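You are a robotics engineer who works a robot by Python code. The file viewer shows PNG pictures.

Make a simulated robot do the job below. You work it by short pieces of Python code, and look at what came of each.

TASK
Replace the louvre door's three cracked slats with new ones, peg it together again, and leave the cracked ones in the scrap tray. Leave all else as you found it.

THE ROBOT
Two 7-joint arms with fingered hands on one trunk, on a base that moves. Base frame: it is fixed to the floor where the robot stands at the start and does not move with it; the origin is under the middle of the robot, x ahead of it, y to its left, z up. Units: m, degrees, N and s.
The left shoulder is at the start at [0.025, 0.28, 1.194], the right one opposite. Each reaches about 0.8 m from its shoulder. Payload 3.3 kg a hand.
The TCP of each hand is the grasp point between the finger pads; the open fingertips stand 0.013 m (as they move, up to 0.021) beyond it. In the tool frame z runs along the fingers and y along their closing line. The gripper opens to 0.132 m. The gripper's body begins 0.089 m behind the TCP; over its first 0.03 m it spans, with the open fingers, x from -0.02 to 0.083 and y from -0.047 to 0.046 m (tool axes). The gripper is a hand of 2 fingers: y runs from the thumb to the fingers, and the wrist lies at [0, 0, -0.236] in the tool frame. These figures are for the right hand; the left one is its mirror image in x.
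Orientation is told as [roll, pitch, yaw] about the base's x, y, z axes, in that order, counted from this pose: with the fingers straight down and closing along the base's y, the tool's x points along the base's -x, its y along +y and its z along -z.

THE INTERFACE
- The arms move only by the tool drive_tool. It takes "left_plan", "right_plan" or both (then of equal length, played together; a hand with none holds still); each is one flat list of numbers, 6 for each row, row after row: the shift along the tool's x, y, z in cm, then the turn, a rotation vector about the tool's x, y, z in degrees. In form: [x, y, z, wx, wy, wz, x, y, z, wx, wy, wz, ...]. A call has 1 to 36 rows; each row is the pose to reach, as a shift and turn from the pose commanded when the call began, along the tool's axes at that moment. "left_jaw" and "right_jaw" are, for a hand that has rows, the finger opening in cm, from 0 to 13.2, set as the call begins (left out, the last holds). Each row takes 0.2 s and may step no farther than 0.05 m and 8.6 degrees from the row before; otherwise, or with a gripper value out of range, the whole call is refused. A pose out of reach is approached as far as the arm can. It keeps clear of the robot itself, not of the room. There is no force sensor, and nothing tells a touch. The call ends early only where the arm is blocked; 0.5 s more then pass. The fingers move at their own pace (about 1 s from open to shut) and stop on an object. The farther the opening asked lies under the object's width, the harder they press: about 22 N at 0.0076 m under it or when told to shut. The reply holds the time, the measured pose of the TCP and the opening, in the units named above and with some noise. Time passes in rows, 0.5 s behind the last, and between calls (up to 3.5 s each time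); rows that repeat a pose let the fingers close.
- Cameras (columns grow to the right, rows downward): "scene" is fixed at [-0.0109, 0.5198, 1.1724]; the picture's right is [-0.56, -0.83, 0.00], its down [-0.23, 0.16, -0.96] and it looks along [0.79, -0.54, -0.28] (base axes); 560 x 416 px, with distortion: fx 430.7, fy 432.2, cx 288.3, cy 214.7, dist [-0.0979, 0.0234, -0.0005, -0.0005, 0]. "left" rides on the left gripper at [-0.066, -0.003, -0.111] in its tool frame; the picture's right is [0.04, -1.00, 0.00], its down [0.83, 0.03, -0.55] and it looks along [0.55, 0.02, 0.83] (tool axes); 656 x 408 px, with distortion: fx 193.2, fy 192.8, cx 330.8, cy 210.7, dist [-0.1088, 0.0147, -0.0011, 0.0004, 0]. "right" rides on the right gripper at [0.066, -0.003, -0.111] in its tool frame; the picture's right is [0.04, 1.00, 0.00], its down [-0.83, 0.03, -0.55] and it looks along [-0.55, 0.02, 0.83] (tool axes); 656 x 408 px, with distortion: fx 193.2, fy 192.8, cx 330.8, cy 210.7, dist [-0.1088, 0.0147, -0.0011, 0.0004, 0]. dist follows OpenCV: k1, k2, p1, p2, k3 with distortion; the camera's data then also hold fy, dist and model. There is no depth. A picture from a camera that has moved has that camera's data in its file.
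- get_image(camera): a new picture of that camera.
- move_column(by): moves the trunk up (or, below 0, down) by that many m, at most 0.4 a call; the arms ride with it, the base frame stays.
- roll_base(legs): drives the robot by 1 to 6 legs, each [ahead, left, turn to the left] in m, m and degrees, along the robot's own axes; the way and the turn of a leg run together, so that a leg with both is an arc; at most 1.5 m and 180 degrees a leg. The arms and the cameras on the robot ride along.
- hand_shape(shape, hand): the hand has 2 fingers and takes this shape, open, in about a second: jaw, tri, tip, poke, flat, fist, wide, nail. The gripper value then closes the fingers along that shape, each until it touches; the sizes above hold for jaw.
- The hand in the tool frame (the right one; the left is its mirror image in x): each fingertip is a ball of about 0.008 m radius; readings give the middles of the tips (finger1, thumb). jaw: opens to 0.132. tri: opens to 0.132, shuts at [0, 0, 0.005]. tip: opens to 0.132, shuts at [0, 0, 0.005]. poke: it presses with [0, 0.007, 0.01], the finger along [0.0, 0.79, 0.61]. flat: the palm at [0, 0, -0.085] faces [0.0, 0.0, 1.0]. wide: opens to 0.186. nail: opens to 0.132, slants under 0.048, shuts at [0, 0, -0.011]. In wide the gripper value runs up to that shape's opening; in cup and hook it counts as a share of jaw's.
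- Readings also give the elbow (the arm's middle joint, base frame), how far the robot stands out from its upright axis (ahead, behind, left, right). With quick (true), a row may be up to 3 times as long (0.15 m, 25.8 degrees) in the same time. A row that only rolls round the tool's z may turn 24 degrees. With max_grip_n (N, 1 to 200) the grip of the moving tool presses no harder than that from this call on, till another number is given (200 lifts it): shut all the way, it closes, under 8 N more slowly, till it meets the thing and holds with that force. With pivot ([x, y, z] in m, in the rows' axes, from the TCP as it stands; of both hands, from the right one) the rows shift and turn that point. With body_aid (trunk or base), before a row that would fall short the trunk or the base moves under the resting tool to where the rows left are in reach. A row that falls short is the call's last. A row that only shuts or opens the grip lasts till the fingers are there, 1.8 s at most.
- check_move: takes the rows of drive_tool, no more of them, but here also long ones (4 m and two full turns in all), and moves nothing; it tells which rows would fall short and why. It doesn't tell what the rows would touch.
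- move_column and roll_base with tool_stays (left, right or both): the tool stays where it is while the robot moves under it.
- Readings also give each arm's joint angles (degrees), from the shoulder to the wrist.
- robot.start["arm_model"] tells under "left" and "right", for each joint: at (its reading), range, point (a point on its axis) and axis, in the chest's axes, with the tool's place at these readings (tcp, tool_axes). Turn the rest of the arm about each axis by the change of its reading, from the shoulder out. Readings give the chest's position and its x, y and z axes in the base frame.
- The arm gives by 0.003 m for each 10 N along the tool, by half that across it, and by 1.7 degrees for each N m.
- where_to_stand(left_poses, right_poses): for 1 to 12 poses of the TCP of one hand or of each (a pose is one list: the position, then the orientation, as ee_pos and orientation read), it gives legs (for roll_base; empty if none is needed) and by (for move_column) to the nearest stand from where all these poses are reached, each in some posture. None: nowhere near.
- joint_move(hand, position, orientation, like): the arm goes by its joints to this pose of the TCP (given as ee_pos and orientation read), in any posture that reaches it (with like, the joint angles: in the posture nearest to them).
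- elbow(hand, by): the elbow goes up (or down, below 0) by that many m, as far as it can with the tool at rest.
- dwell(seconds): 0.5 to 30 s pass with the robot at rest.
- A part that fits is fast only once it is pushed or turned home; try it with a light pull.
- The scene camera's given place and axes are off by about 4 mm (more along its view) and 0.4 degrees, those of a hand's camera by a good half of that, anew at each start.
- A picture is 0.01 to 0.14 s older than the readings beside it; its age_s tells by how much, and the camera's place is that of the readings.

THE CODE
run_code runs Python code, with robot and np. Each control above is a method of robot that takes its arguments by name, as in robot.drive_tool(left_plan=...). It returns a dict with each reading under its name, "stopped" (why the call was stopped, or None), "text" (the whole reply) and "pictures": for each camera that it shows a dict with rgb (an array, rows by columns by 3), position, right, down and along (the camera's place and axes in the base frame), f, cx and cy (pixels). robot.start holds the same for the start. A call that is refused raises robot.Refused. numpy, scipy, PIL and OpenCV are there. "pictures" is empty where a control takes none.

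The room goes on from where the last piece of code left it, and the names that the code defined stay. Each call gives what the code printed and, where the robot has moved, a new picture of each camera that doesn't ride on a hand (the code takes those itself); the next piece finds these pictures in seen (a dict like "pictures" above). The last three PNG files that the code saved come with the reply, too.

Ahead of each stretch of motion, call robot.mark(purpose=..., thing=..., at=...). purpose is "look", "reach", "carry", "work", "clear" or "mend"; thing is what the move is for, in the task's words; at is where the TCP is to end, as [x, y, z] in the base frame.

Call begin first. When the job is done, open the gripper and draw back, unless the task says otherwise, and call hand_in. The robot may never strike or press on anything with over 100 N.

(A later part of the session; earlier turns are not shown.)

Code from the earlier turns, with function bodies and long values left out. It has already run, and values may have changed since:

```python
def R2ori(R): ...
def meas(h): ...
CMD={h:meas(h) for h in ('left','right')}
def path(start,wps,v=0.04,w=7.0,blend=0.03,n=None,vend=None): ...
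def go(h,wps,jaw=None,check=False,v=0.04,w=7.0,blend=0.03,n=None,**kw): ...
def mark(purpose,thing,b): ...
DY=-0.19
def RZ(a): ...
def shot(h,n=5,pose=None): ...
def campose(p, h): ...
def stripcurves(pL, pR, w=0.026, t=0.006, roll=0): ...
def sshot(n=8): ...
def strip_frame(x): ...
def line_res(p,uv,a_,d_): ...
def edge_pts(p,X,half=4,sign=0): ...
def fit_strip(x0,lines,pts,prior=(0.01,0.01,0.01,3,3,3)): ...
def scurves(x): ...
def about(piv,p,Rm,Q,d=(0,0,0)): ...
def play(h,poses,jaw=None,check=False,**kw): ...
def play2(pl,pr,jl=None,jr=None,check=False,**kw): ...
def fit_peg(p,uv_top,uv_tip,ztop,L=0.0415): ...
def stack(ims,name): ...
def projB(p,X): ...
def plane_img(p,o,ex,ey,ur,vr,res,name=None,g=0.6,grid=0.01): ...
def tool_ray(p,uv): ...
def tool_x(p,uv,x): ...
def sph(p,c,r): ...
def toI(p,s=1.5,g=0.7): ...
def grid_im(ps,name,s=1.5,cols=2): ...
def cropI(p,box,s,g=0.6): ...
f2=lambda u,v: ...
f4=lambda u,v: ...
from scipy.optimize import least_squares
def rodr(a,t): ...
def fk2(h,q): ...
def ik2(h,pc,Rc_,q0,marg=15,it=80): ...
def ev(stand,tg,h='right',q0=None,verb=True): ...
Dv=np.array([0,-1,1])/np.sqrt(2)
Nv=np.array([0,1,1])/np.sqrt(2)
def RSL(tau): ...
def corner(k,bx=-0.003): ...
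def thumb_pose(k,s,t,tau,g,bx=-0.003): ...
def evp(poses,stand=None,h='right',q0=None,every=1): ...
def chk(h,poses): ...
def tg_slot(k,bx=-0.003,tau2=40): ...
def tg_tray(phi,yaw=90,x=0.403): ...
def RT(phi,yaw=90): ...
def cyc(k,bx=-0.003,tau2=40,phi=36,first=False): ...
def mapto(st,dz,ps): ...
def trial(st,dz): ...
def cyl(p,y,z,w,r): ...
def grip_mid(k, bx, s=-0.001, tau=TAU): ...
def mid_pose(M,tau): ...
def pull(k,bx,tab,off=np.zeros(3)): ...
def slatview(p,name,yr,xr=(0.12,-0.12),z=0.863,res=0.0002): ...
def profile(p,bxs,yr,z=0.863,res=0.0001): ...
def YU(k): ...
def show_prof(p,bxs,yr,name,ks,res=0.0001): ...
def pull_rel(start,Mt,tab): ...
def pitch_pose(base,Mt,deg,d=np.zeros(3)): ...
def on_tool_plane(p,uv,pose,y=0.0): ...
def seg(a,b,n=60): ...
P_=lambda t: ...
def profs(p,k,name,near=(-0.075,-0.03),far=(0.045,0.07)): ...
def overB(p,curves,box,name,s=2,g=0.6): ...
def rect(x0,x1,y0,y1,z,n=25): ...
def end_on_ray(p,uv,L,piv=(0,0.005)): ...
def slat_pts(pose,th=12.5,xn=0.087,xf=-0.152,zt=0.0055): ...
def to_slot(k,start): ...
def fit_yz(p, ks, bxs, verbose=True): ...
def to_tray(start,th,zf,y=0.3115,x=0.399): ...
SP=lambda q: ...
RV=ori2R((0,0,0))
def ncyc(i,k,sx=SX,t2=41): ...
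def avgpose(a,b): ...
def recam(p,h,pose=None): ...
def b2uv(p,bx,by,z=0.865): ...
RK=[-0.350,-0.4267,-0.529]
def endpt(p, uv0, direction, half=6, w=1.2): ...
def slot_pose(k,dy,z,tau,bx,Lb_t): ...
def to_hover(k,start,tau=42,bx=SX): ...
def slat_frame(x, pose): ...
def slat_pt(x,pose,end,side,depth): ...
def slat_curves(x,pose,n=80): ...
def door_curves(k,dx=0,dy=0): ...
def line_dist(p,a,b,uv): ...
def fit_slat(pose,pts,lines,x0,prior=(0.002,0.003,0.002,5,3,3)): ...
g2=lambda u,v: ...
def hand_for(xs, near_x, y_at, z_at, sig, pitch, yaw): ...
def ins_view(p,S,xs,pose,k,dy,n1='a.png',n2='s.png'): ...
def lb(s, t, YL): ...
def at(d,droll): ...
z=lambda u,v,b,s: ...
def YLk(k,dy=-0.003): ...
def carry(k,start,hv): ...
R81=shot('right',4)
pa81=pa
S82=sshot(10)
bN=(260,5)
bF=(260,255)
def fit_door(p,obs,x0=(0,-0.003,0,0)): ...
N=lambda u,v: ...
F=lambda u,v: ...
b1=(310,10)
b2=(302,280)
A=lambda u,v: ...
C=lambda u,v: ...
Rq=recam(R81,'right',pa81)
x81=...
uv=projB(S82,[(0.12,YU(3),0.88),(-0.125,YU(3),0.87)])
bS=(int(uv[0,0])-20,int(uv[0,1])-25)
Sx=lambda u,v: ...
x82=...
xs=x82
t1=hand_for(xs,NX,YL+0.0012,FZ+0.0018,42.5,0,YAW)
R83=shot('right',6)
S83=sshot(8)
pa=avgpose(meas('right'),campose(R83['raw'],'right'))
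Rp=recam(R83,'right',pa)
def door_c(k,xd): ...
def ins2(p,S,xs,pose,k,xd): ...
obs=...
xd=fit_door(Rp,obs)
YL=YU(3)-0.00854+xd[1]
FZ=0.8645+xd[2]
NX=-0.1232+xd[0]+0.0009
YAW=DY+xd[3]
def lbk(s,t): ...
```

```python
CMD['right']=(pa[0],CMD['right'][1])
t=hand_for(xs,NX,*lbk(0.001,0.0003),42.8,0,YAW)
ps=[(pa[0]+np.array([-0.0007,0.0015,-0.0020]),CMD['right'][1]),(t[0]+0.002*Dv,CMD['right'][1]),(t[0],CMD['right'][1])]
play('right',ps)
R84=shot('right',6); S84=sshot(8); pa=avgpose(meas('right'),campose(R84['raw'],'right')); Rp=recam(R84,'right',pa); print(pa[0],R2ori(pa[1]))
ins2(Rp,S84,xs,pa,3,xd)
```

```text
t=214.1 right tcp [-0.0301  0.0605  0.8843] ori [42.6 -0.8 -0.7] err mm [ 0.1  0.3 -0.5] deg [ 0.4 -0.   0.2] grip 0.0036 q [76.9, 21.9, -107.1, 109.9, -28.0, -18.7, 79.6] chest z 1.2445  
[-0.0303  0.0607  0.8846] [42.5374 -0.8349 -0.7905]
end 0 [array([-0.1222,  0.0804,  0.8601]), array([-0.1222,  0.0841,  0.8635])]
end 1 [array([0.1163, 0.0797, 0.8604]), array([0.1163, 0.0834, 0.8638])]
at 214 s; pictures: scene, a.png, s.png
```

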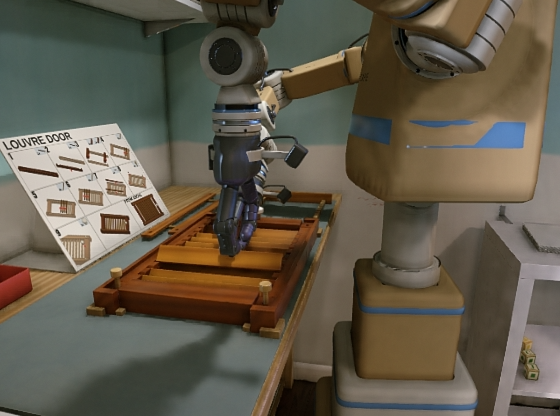

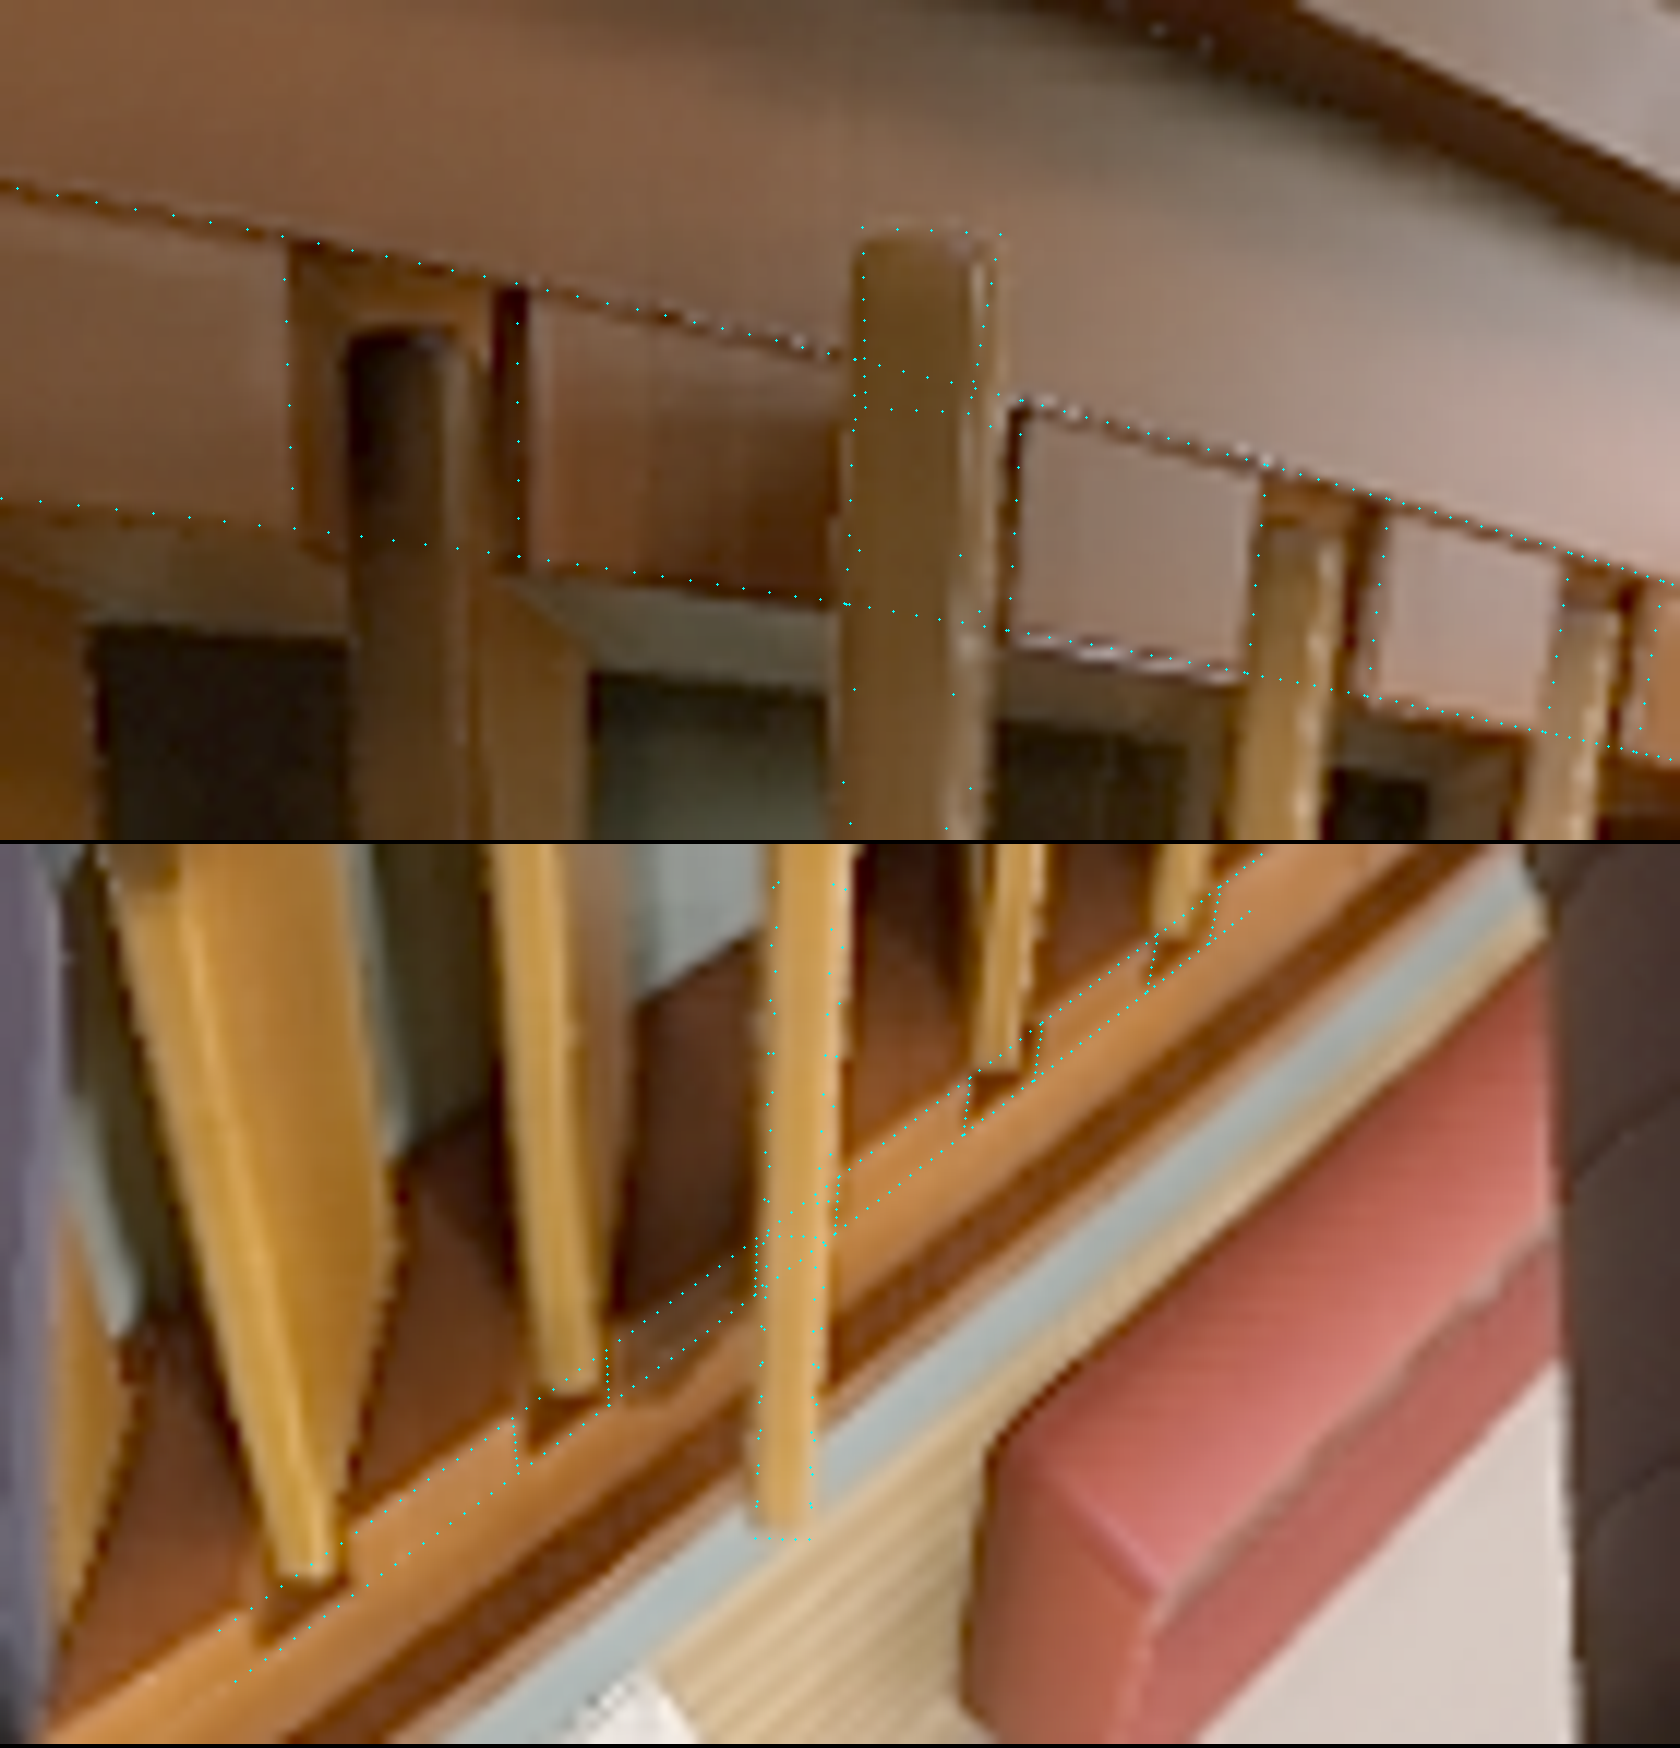

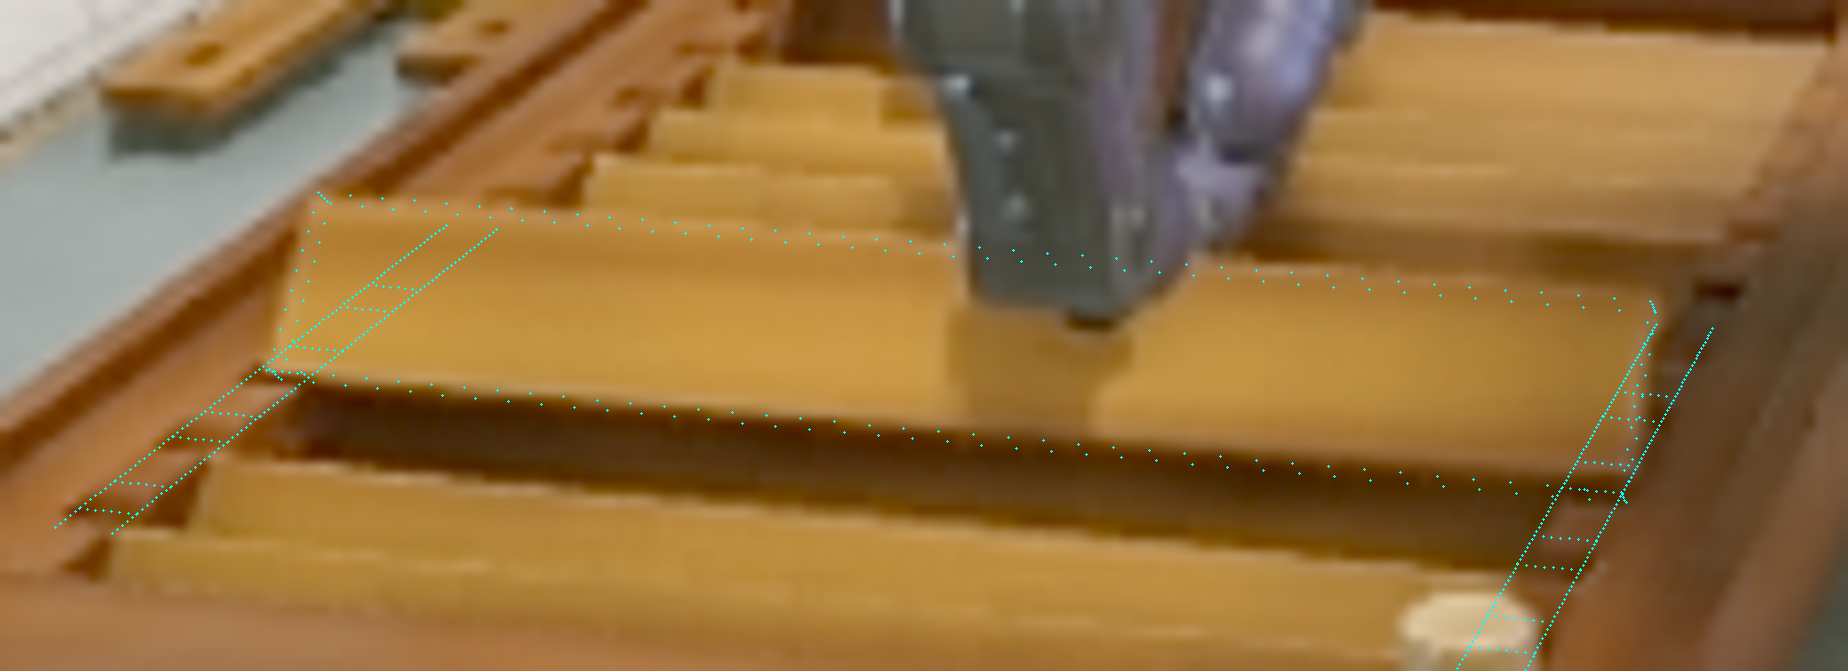

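```python
p,Rr=CMD['right']
mark('work','new slat',p-0.0065*Dv)
play('right',[(p-0.003*Dv-0.0004*Nv,Rr),(p-0.0065*Dv-0.0005*Nv,Rr)])
R85=shot('right',5); S85=sshot(8); pa=avgpose(meas('right'),campose(R85['raw'],'right')); Rp=recam(R85,'right',pa); print(pa[0],R2ori(pa[1]))
ins2(Rp,S85,xs,pa,3,xd)
```

```text
t=214.7 right tcp [-0.0303  0.0658  0.8792] ori [42.6 -0.8 -0.7] err mm [-0.1  1.3 -0.7] deg [ 0.4 -0.   0.2] grip 0.0036 q [77.3, 20.6, -108.6, 108.7, -26.4, -18.4, 79.6] chest z 1.2462  
[-0.0306  0.0648  0.8797] [42.5539 -0.8346 -0.7173]
end 0 [array([-0.1226,  0.0845,  0.8552]), array([-0.1226,  0.0881,  0.8586])]
end 1 [array([0.1159, 0.084 , 0.8555]), array([0.1159, 0.0877, 0.8589])]
at 215 s; pictures: scene, a.png, s.png
```

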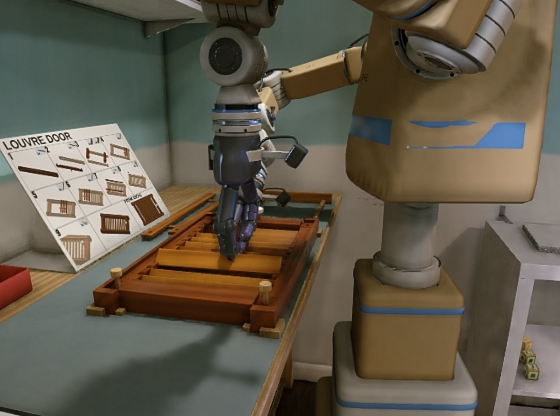

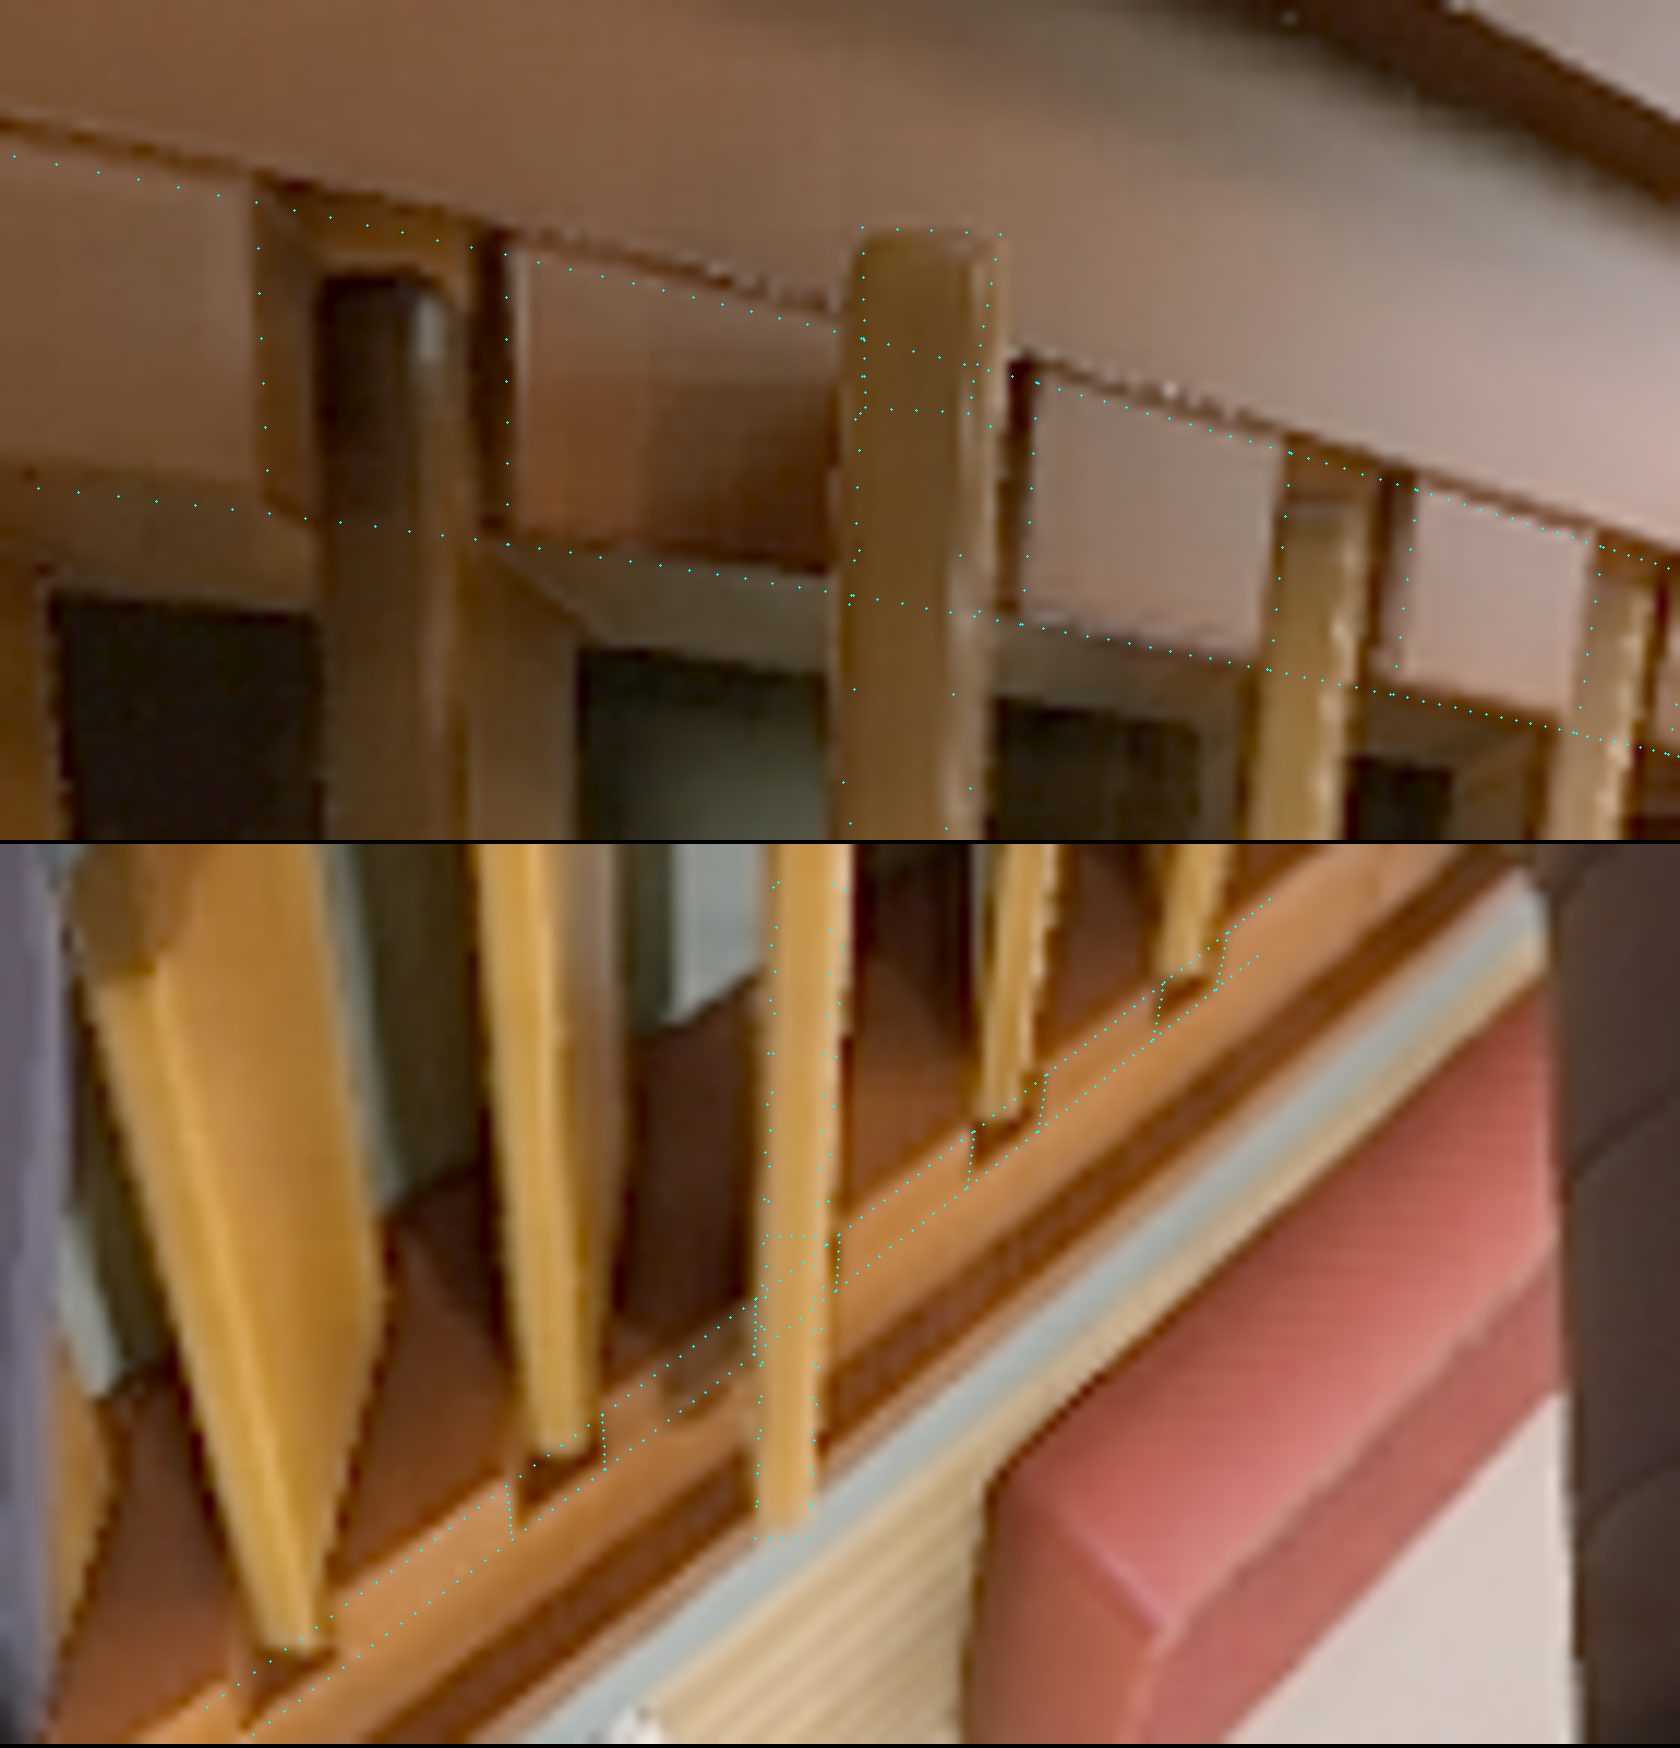

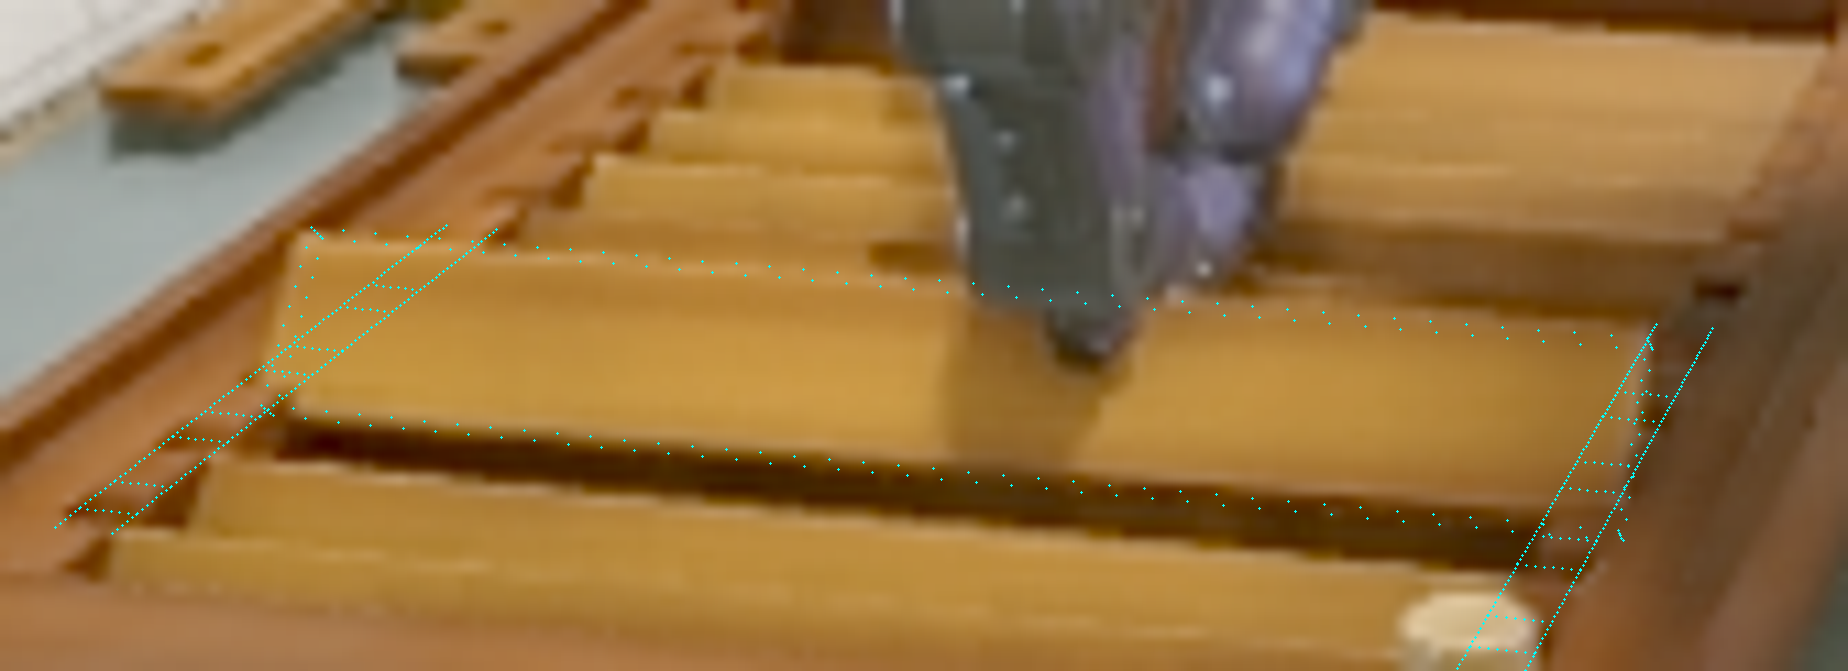

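```python
p,Rr=CMD['right']
e=p+0.003*Nv+0.024*Dv
mark('clear','new slat',e)
play('right',[(p+0.003*Nv+0.001*Dv,Rr),(p+0.0035*Nv+0.006*Dv,Rr),(p+0.003*Nv+0.016*Dv,Rr),(e,Rr)],jaw=1.5)
R86=shot('right',5); S86=sshot(8); pa=avgpose(meas('right'),campose(R86['raw'],'right')); Rp=recam(R86,'right',pa)
cropI(R86,(160,10,480,330),5).save('a.png'); cropI(S86,(140,215,315,285),11).save('s.png')
```

```text
t=215.9 right tcp [-0.0306  0.0492  0.8975] ori [42.5 -0.8 -0.8] err mm [-0.4 -0.5 -1.5] deg [ 0.3 -0.   0.1] grip 0.016 q [79.8, 24.1, -107.6, 113.4, -28.6, -18.3, 81.6] chest z 1.2462
at 216 s; pictures: scene, a.png, s.png
```

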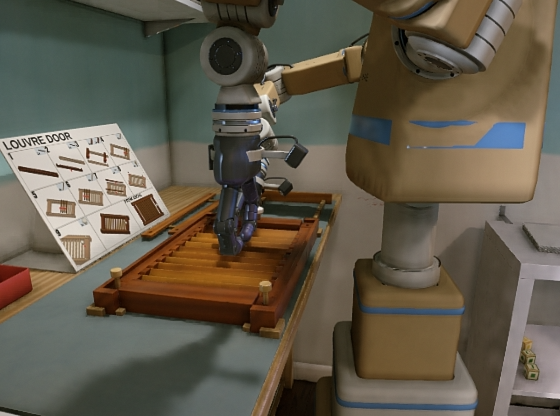

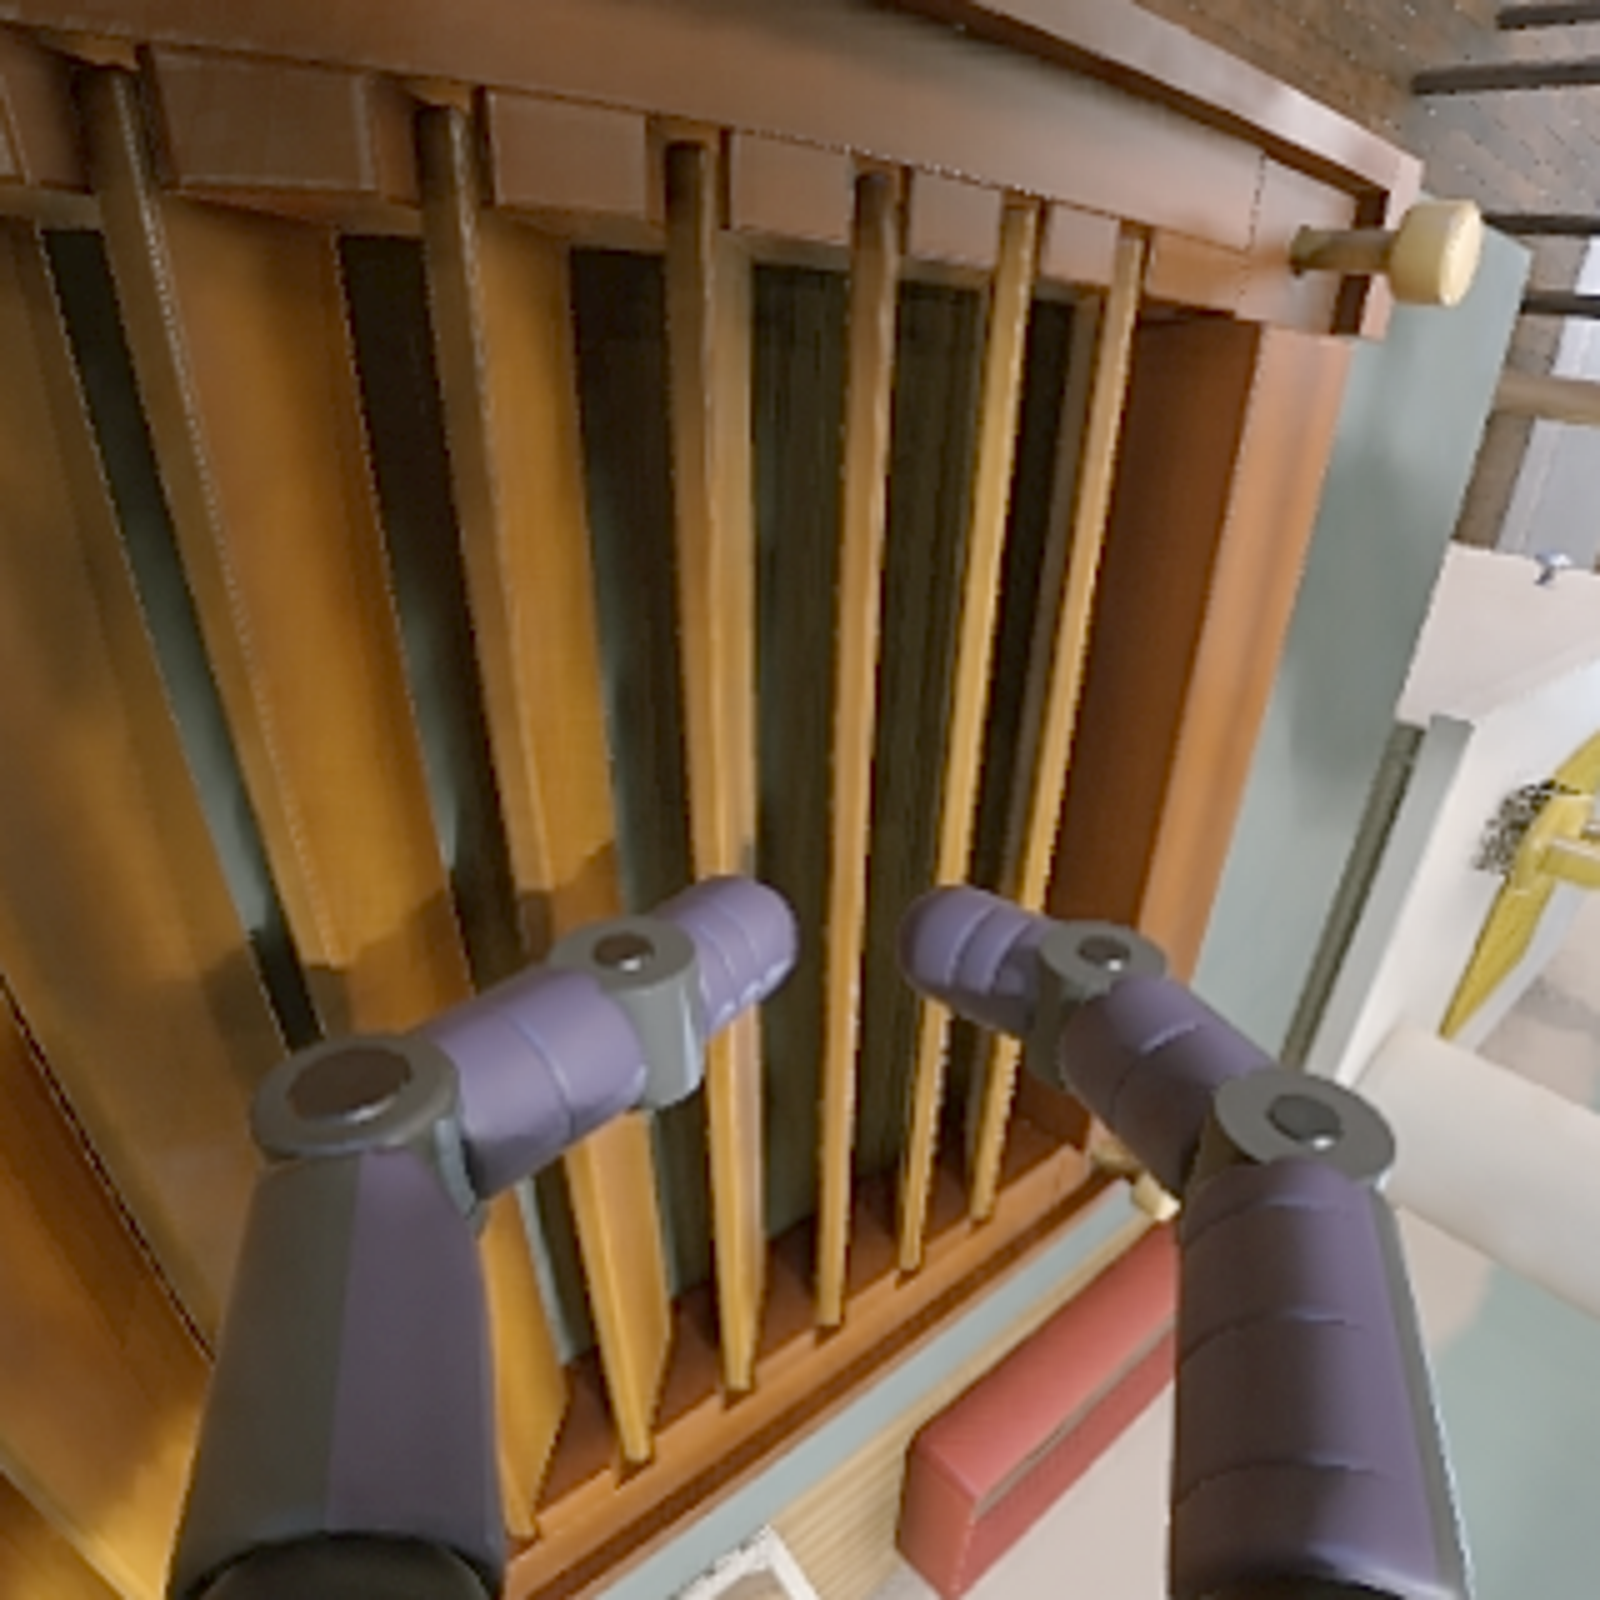

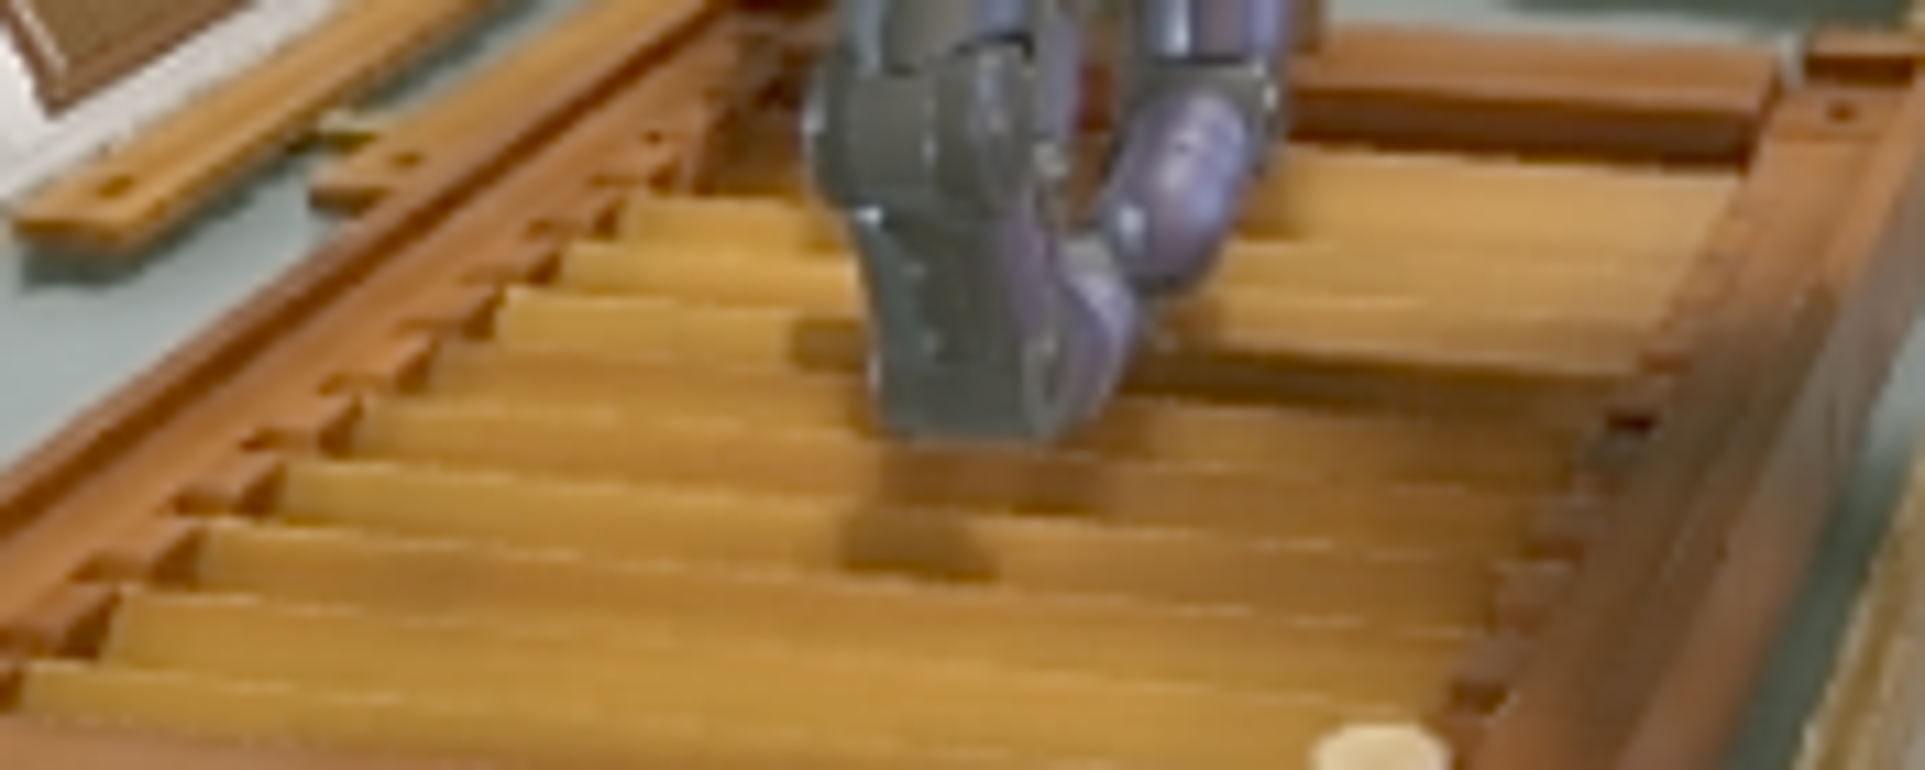

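```python
cs=[seg(np.array([-0.1515,RK[2]+d,0.8668]),np.array([0.087,RK[2]+d,0.8668]),60) for d in (-0.0025,0.0025)]
overB(Rq,cs,(0,0,330,330),'a.png',5)
def to_rack(tg):
    p0=CMD['right'][0]
    ps=path(CMD['right'],[(p0+np.array([-0.008,-0.03,0.020]),RSL(38)),(np.array([tg[0],-0.15,0.918]),RSL(25)),(np.array([tg[0],tg[1]+0.05,0.915]),RSL(3)),(np.array([tg[0],tg[1],0.90]),RV),(tg+np.array([0,0,0.016]),RV)],v=0.045,w=7.5,blend=0.025)
    return ps+[(tg+np.array([0,0,0.006]),RV),(tg,RV)]
tg=np.array([-0.0645,RK[2],0.8662]); ps=to_rack(tg); r=play('right',ps,check=True); print(r['text'][:600],len(ps))
```

```text
check: every row is in reach
right fingertips at the last pose, as now bent (base frame): [[1.039, -0.25, 0.86], [1.06, -0.272, 0.861]]
every row is in reach
right fingertips at the last pose, as now bent (base frame): [[1.039, -0.25, 0.86], [1.06, -0.272, 0.861]] 18
at 216 s; pictures: scene, a.png
```

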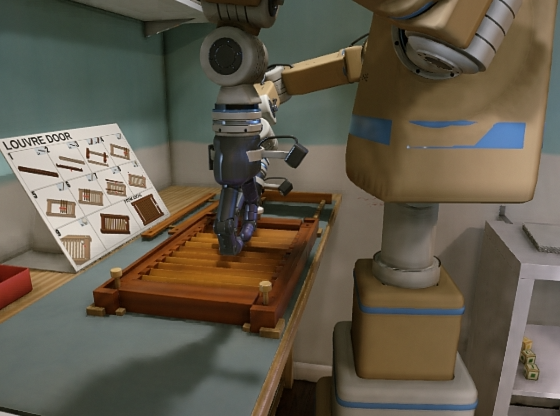

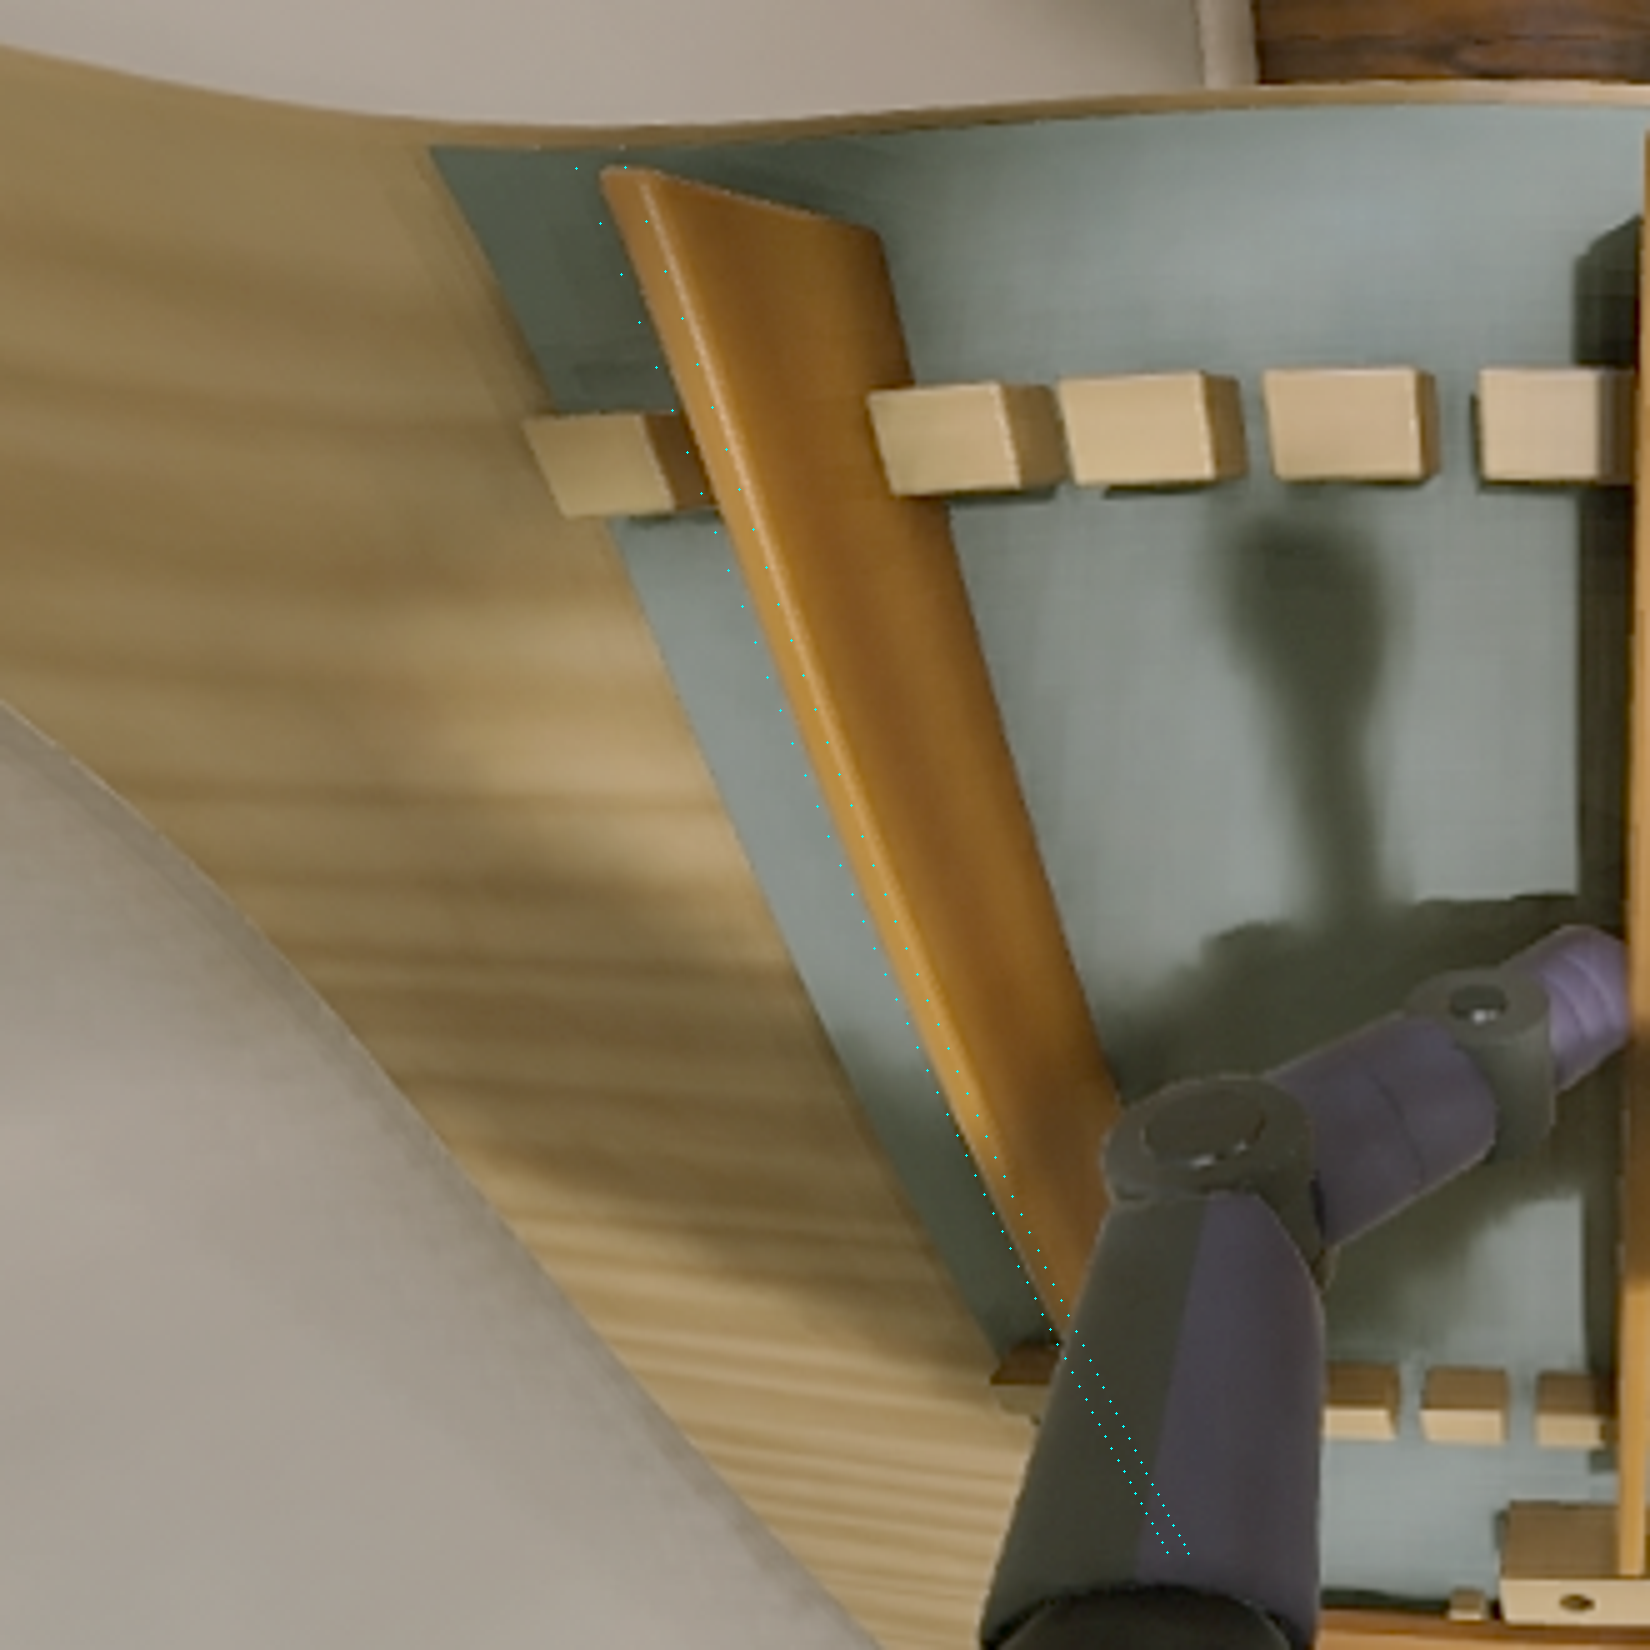

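```python
tg=np.array([-0.063,-0.5277,0.8662]); ps=to_rack(tg)
mark('reach','new slat',tg); play('right',ps,jaw=2.0)
R87=shot('right',5); pa=avgpose(meas('right'),campose(R87['raw'],'right')); Rp=recam(R87,'right',pa); print(pa[0])
cs=[seg(np.array([-0.1515,-0.5277+d,0.8668]),np.array([0.087,-0.5277+d,0.8668]),60) for d in (-0.0025,0.0025)]
overB(Rp,cs,(200,0,460,330),'a.png',4)
```

```text
t=220.7 right tcp [-0.0612 -0.5285  0.8638] ori [ 0.1 -0.1  0.3] err mm [ 1.8 -0.8 -2.4] deg [ 0.1 -0.1  0.4] grip 0.022 q [97.2, 94.7, -115.1, 108.5, -72.1, -6.4, 20.2] chest z 1.2459  
[-0.0615 -0.5285  0.8635]
at 221 s; pictures: scene, a.png
```

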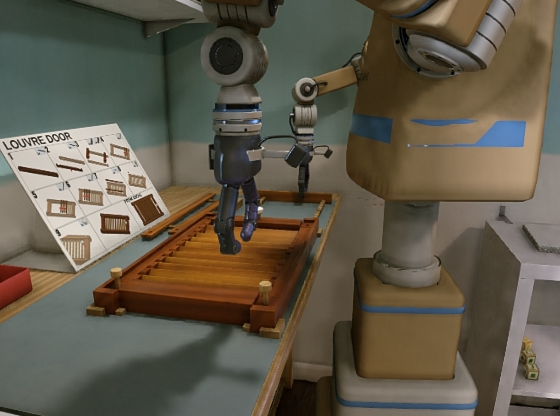

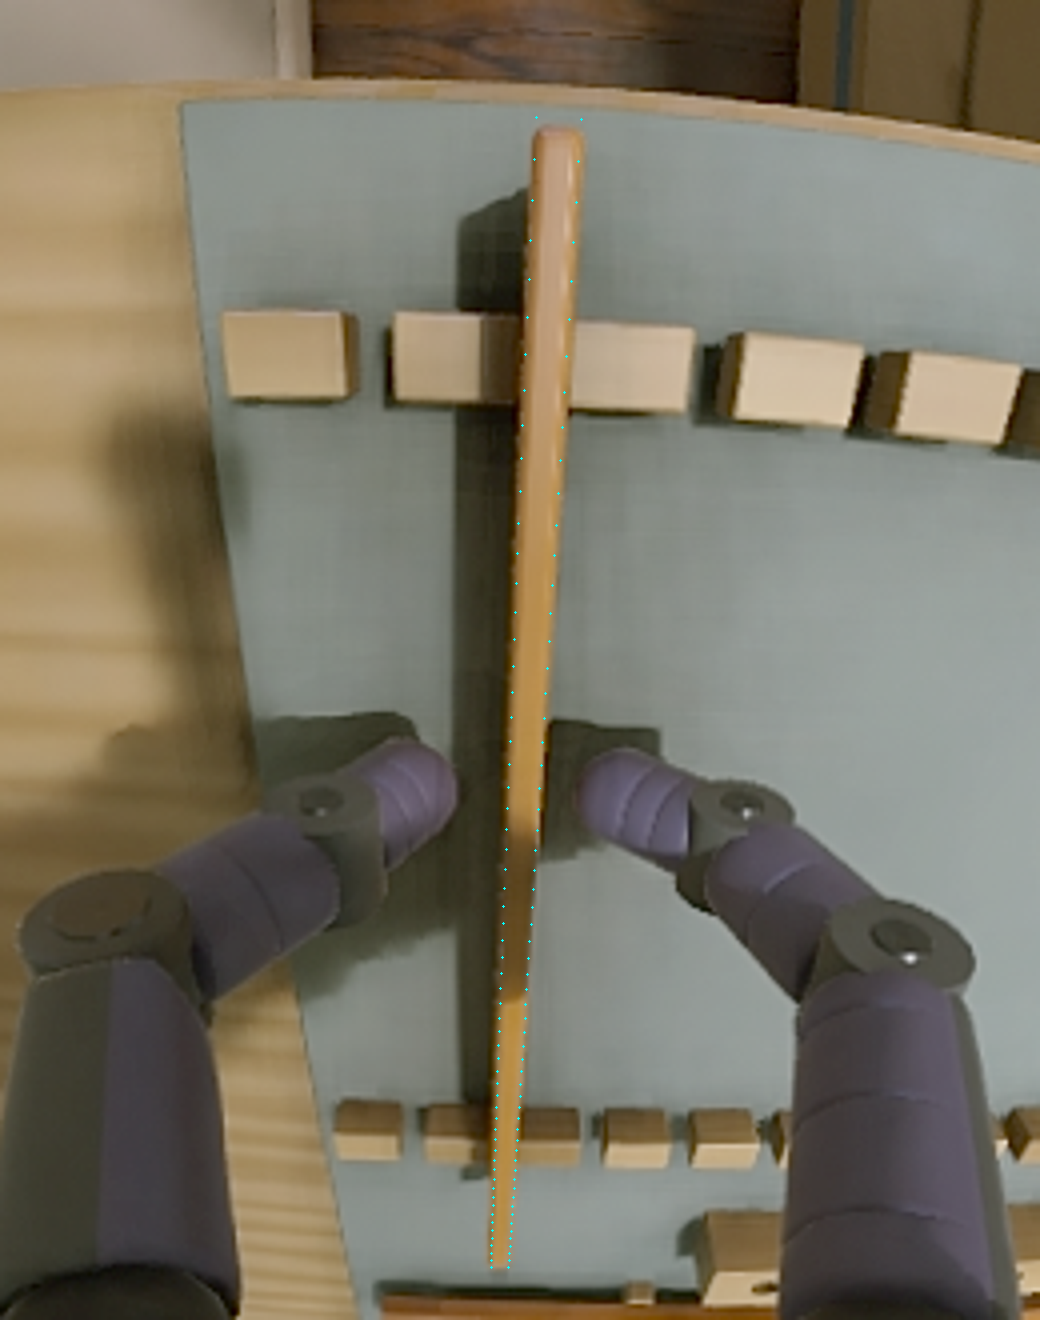

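```python
p,Rr=CMD['right']; q=(p+np.array([-0.0022,0.0002,0.0012]),Rr)
play('right',[q]); play('right',[q,q],jaw=0,max_grip_n=19)
R88=shot('right',5); pa88=avgpose(meas('right'),campose(R88['raw'],'right')); print(pa88[0])
a=cropI(R88,(310,15,360,65),16); c=cropI(R88,(302,280,352,330),16)
stack([a,c],'a.png')
```

```text
t=221.1 right tcp [-0.0646 -0.5281  0.8669] ori [ 0.2 -0.2  0.3] err mm [ 0.6 -0.6 -0.5] deg [ 0.2 -0.2  0.4] grip 0.022 q [97.3, 95.3, -114.8, 109.0, -72.5, -6.4, 20.2] chest z 1.2459  
t=222.7 right tcp [-0.0644 -0.5281  0.8667] ori [ 0.2 -0.1  0.4] err mm [ 0.8 -0.6 -0.7] deg [ 0.2 -0.1  0.4] grip 0.0045 q [97.3, 95.2, -114.8, 108.9, -72.5, -6.4, 20.1] chest z 1.2459  
[-0.0643 -0.5279  0.8663]
at 223 s; pictures: scene, a.png
```

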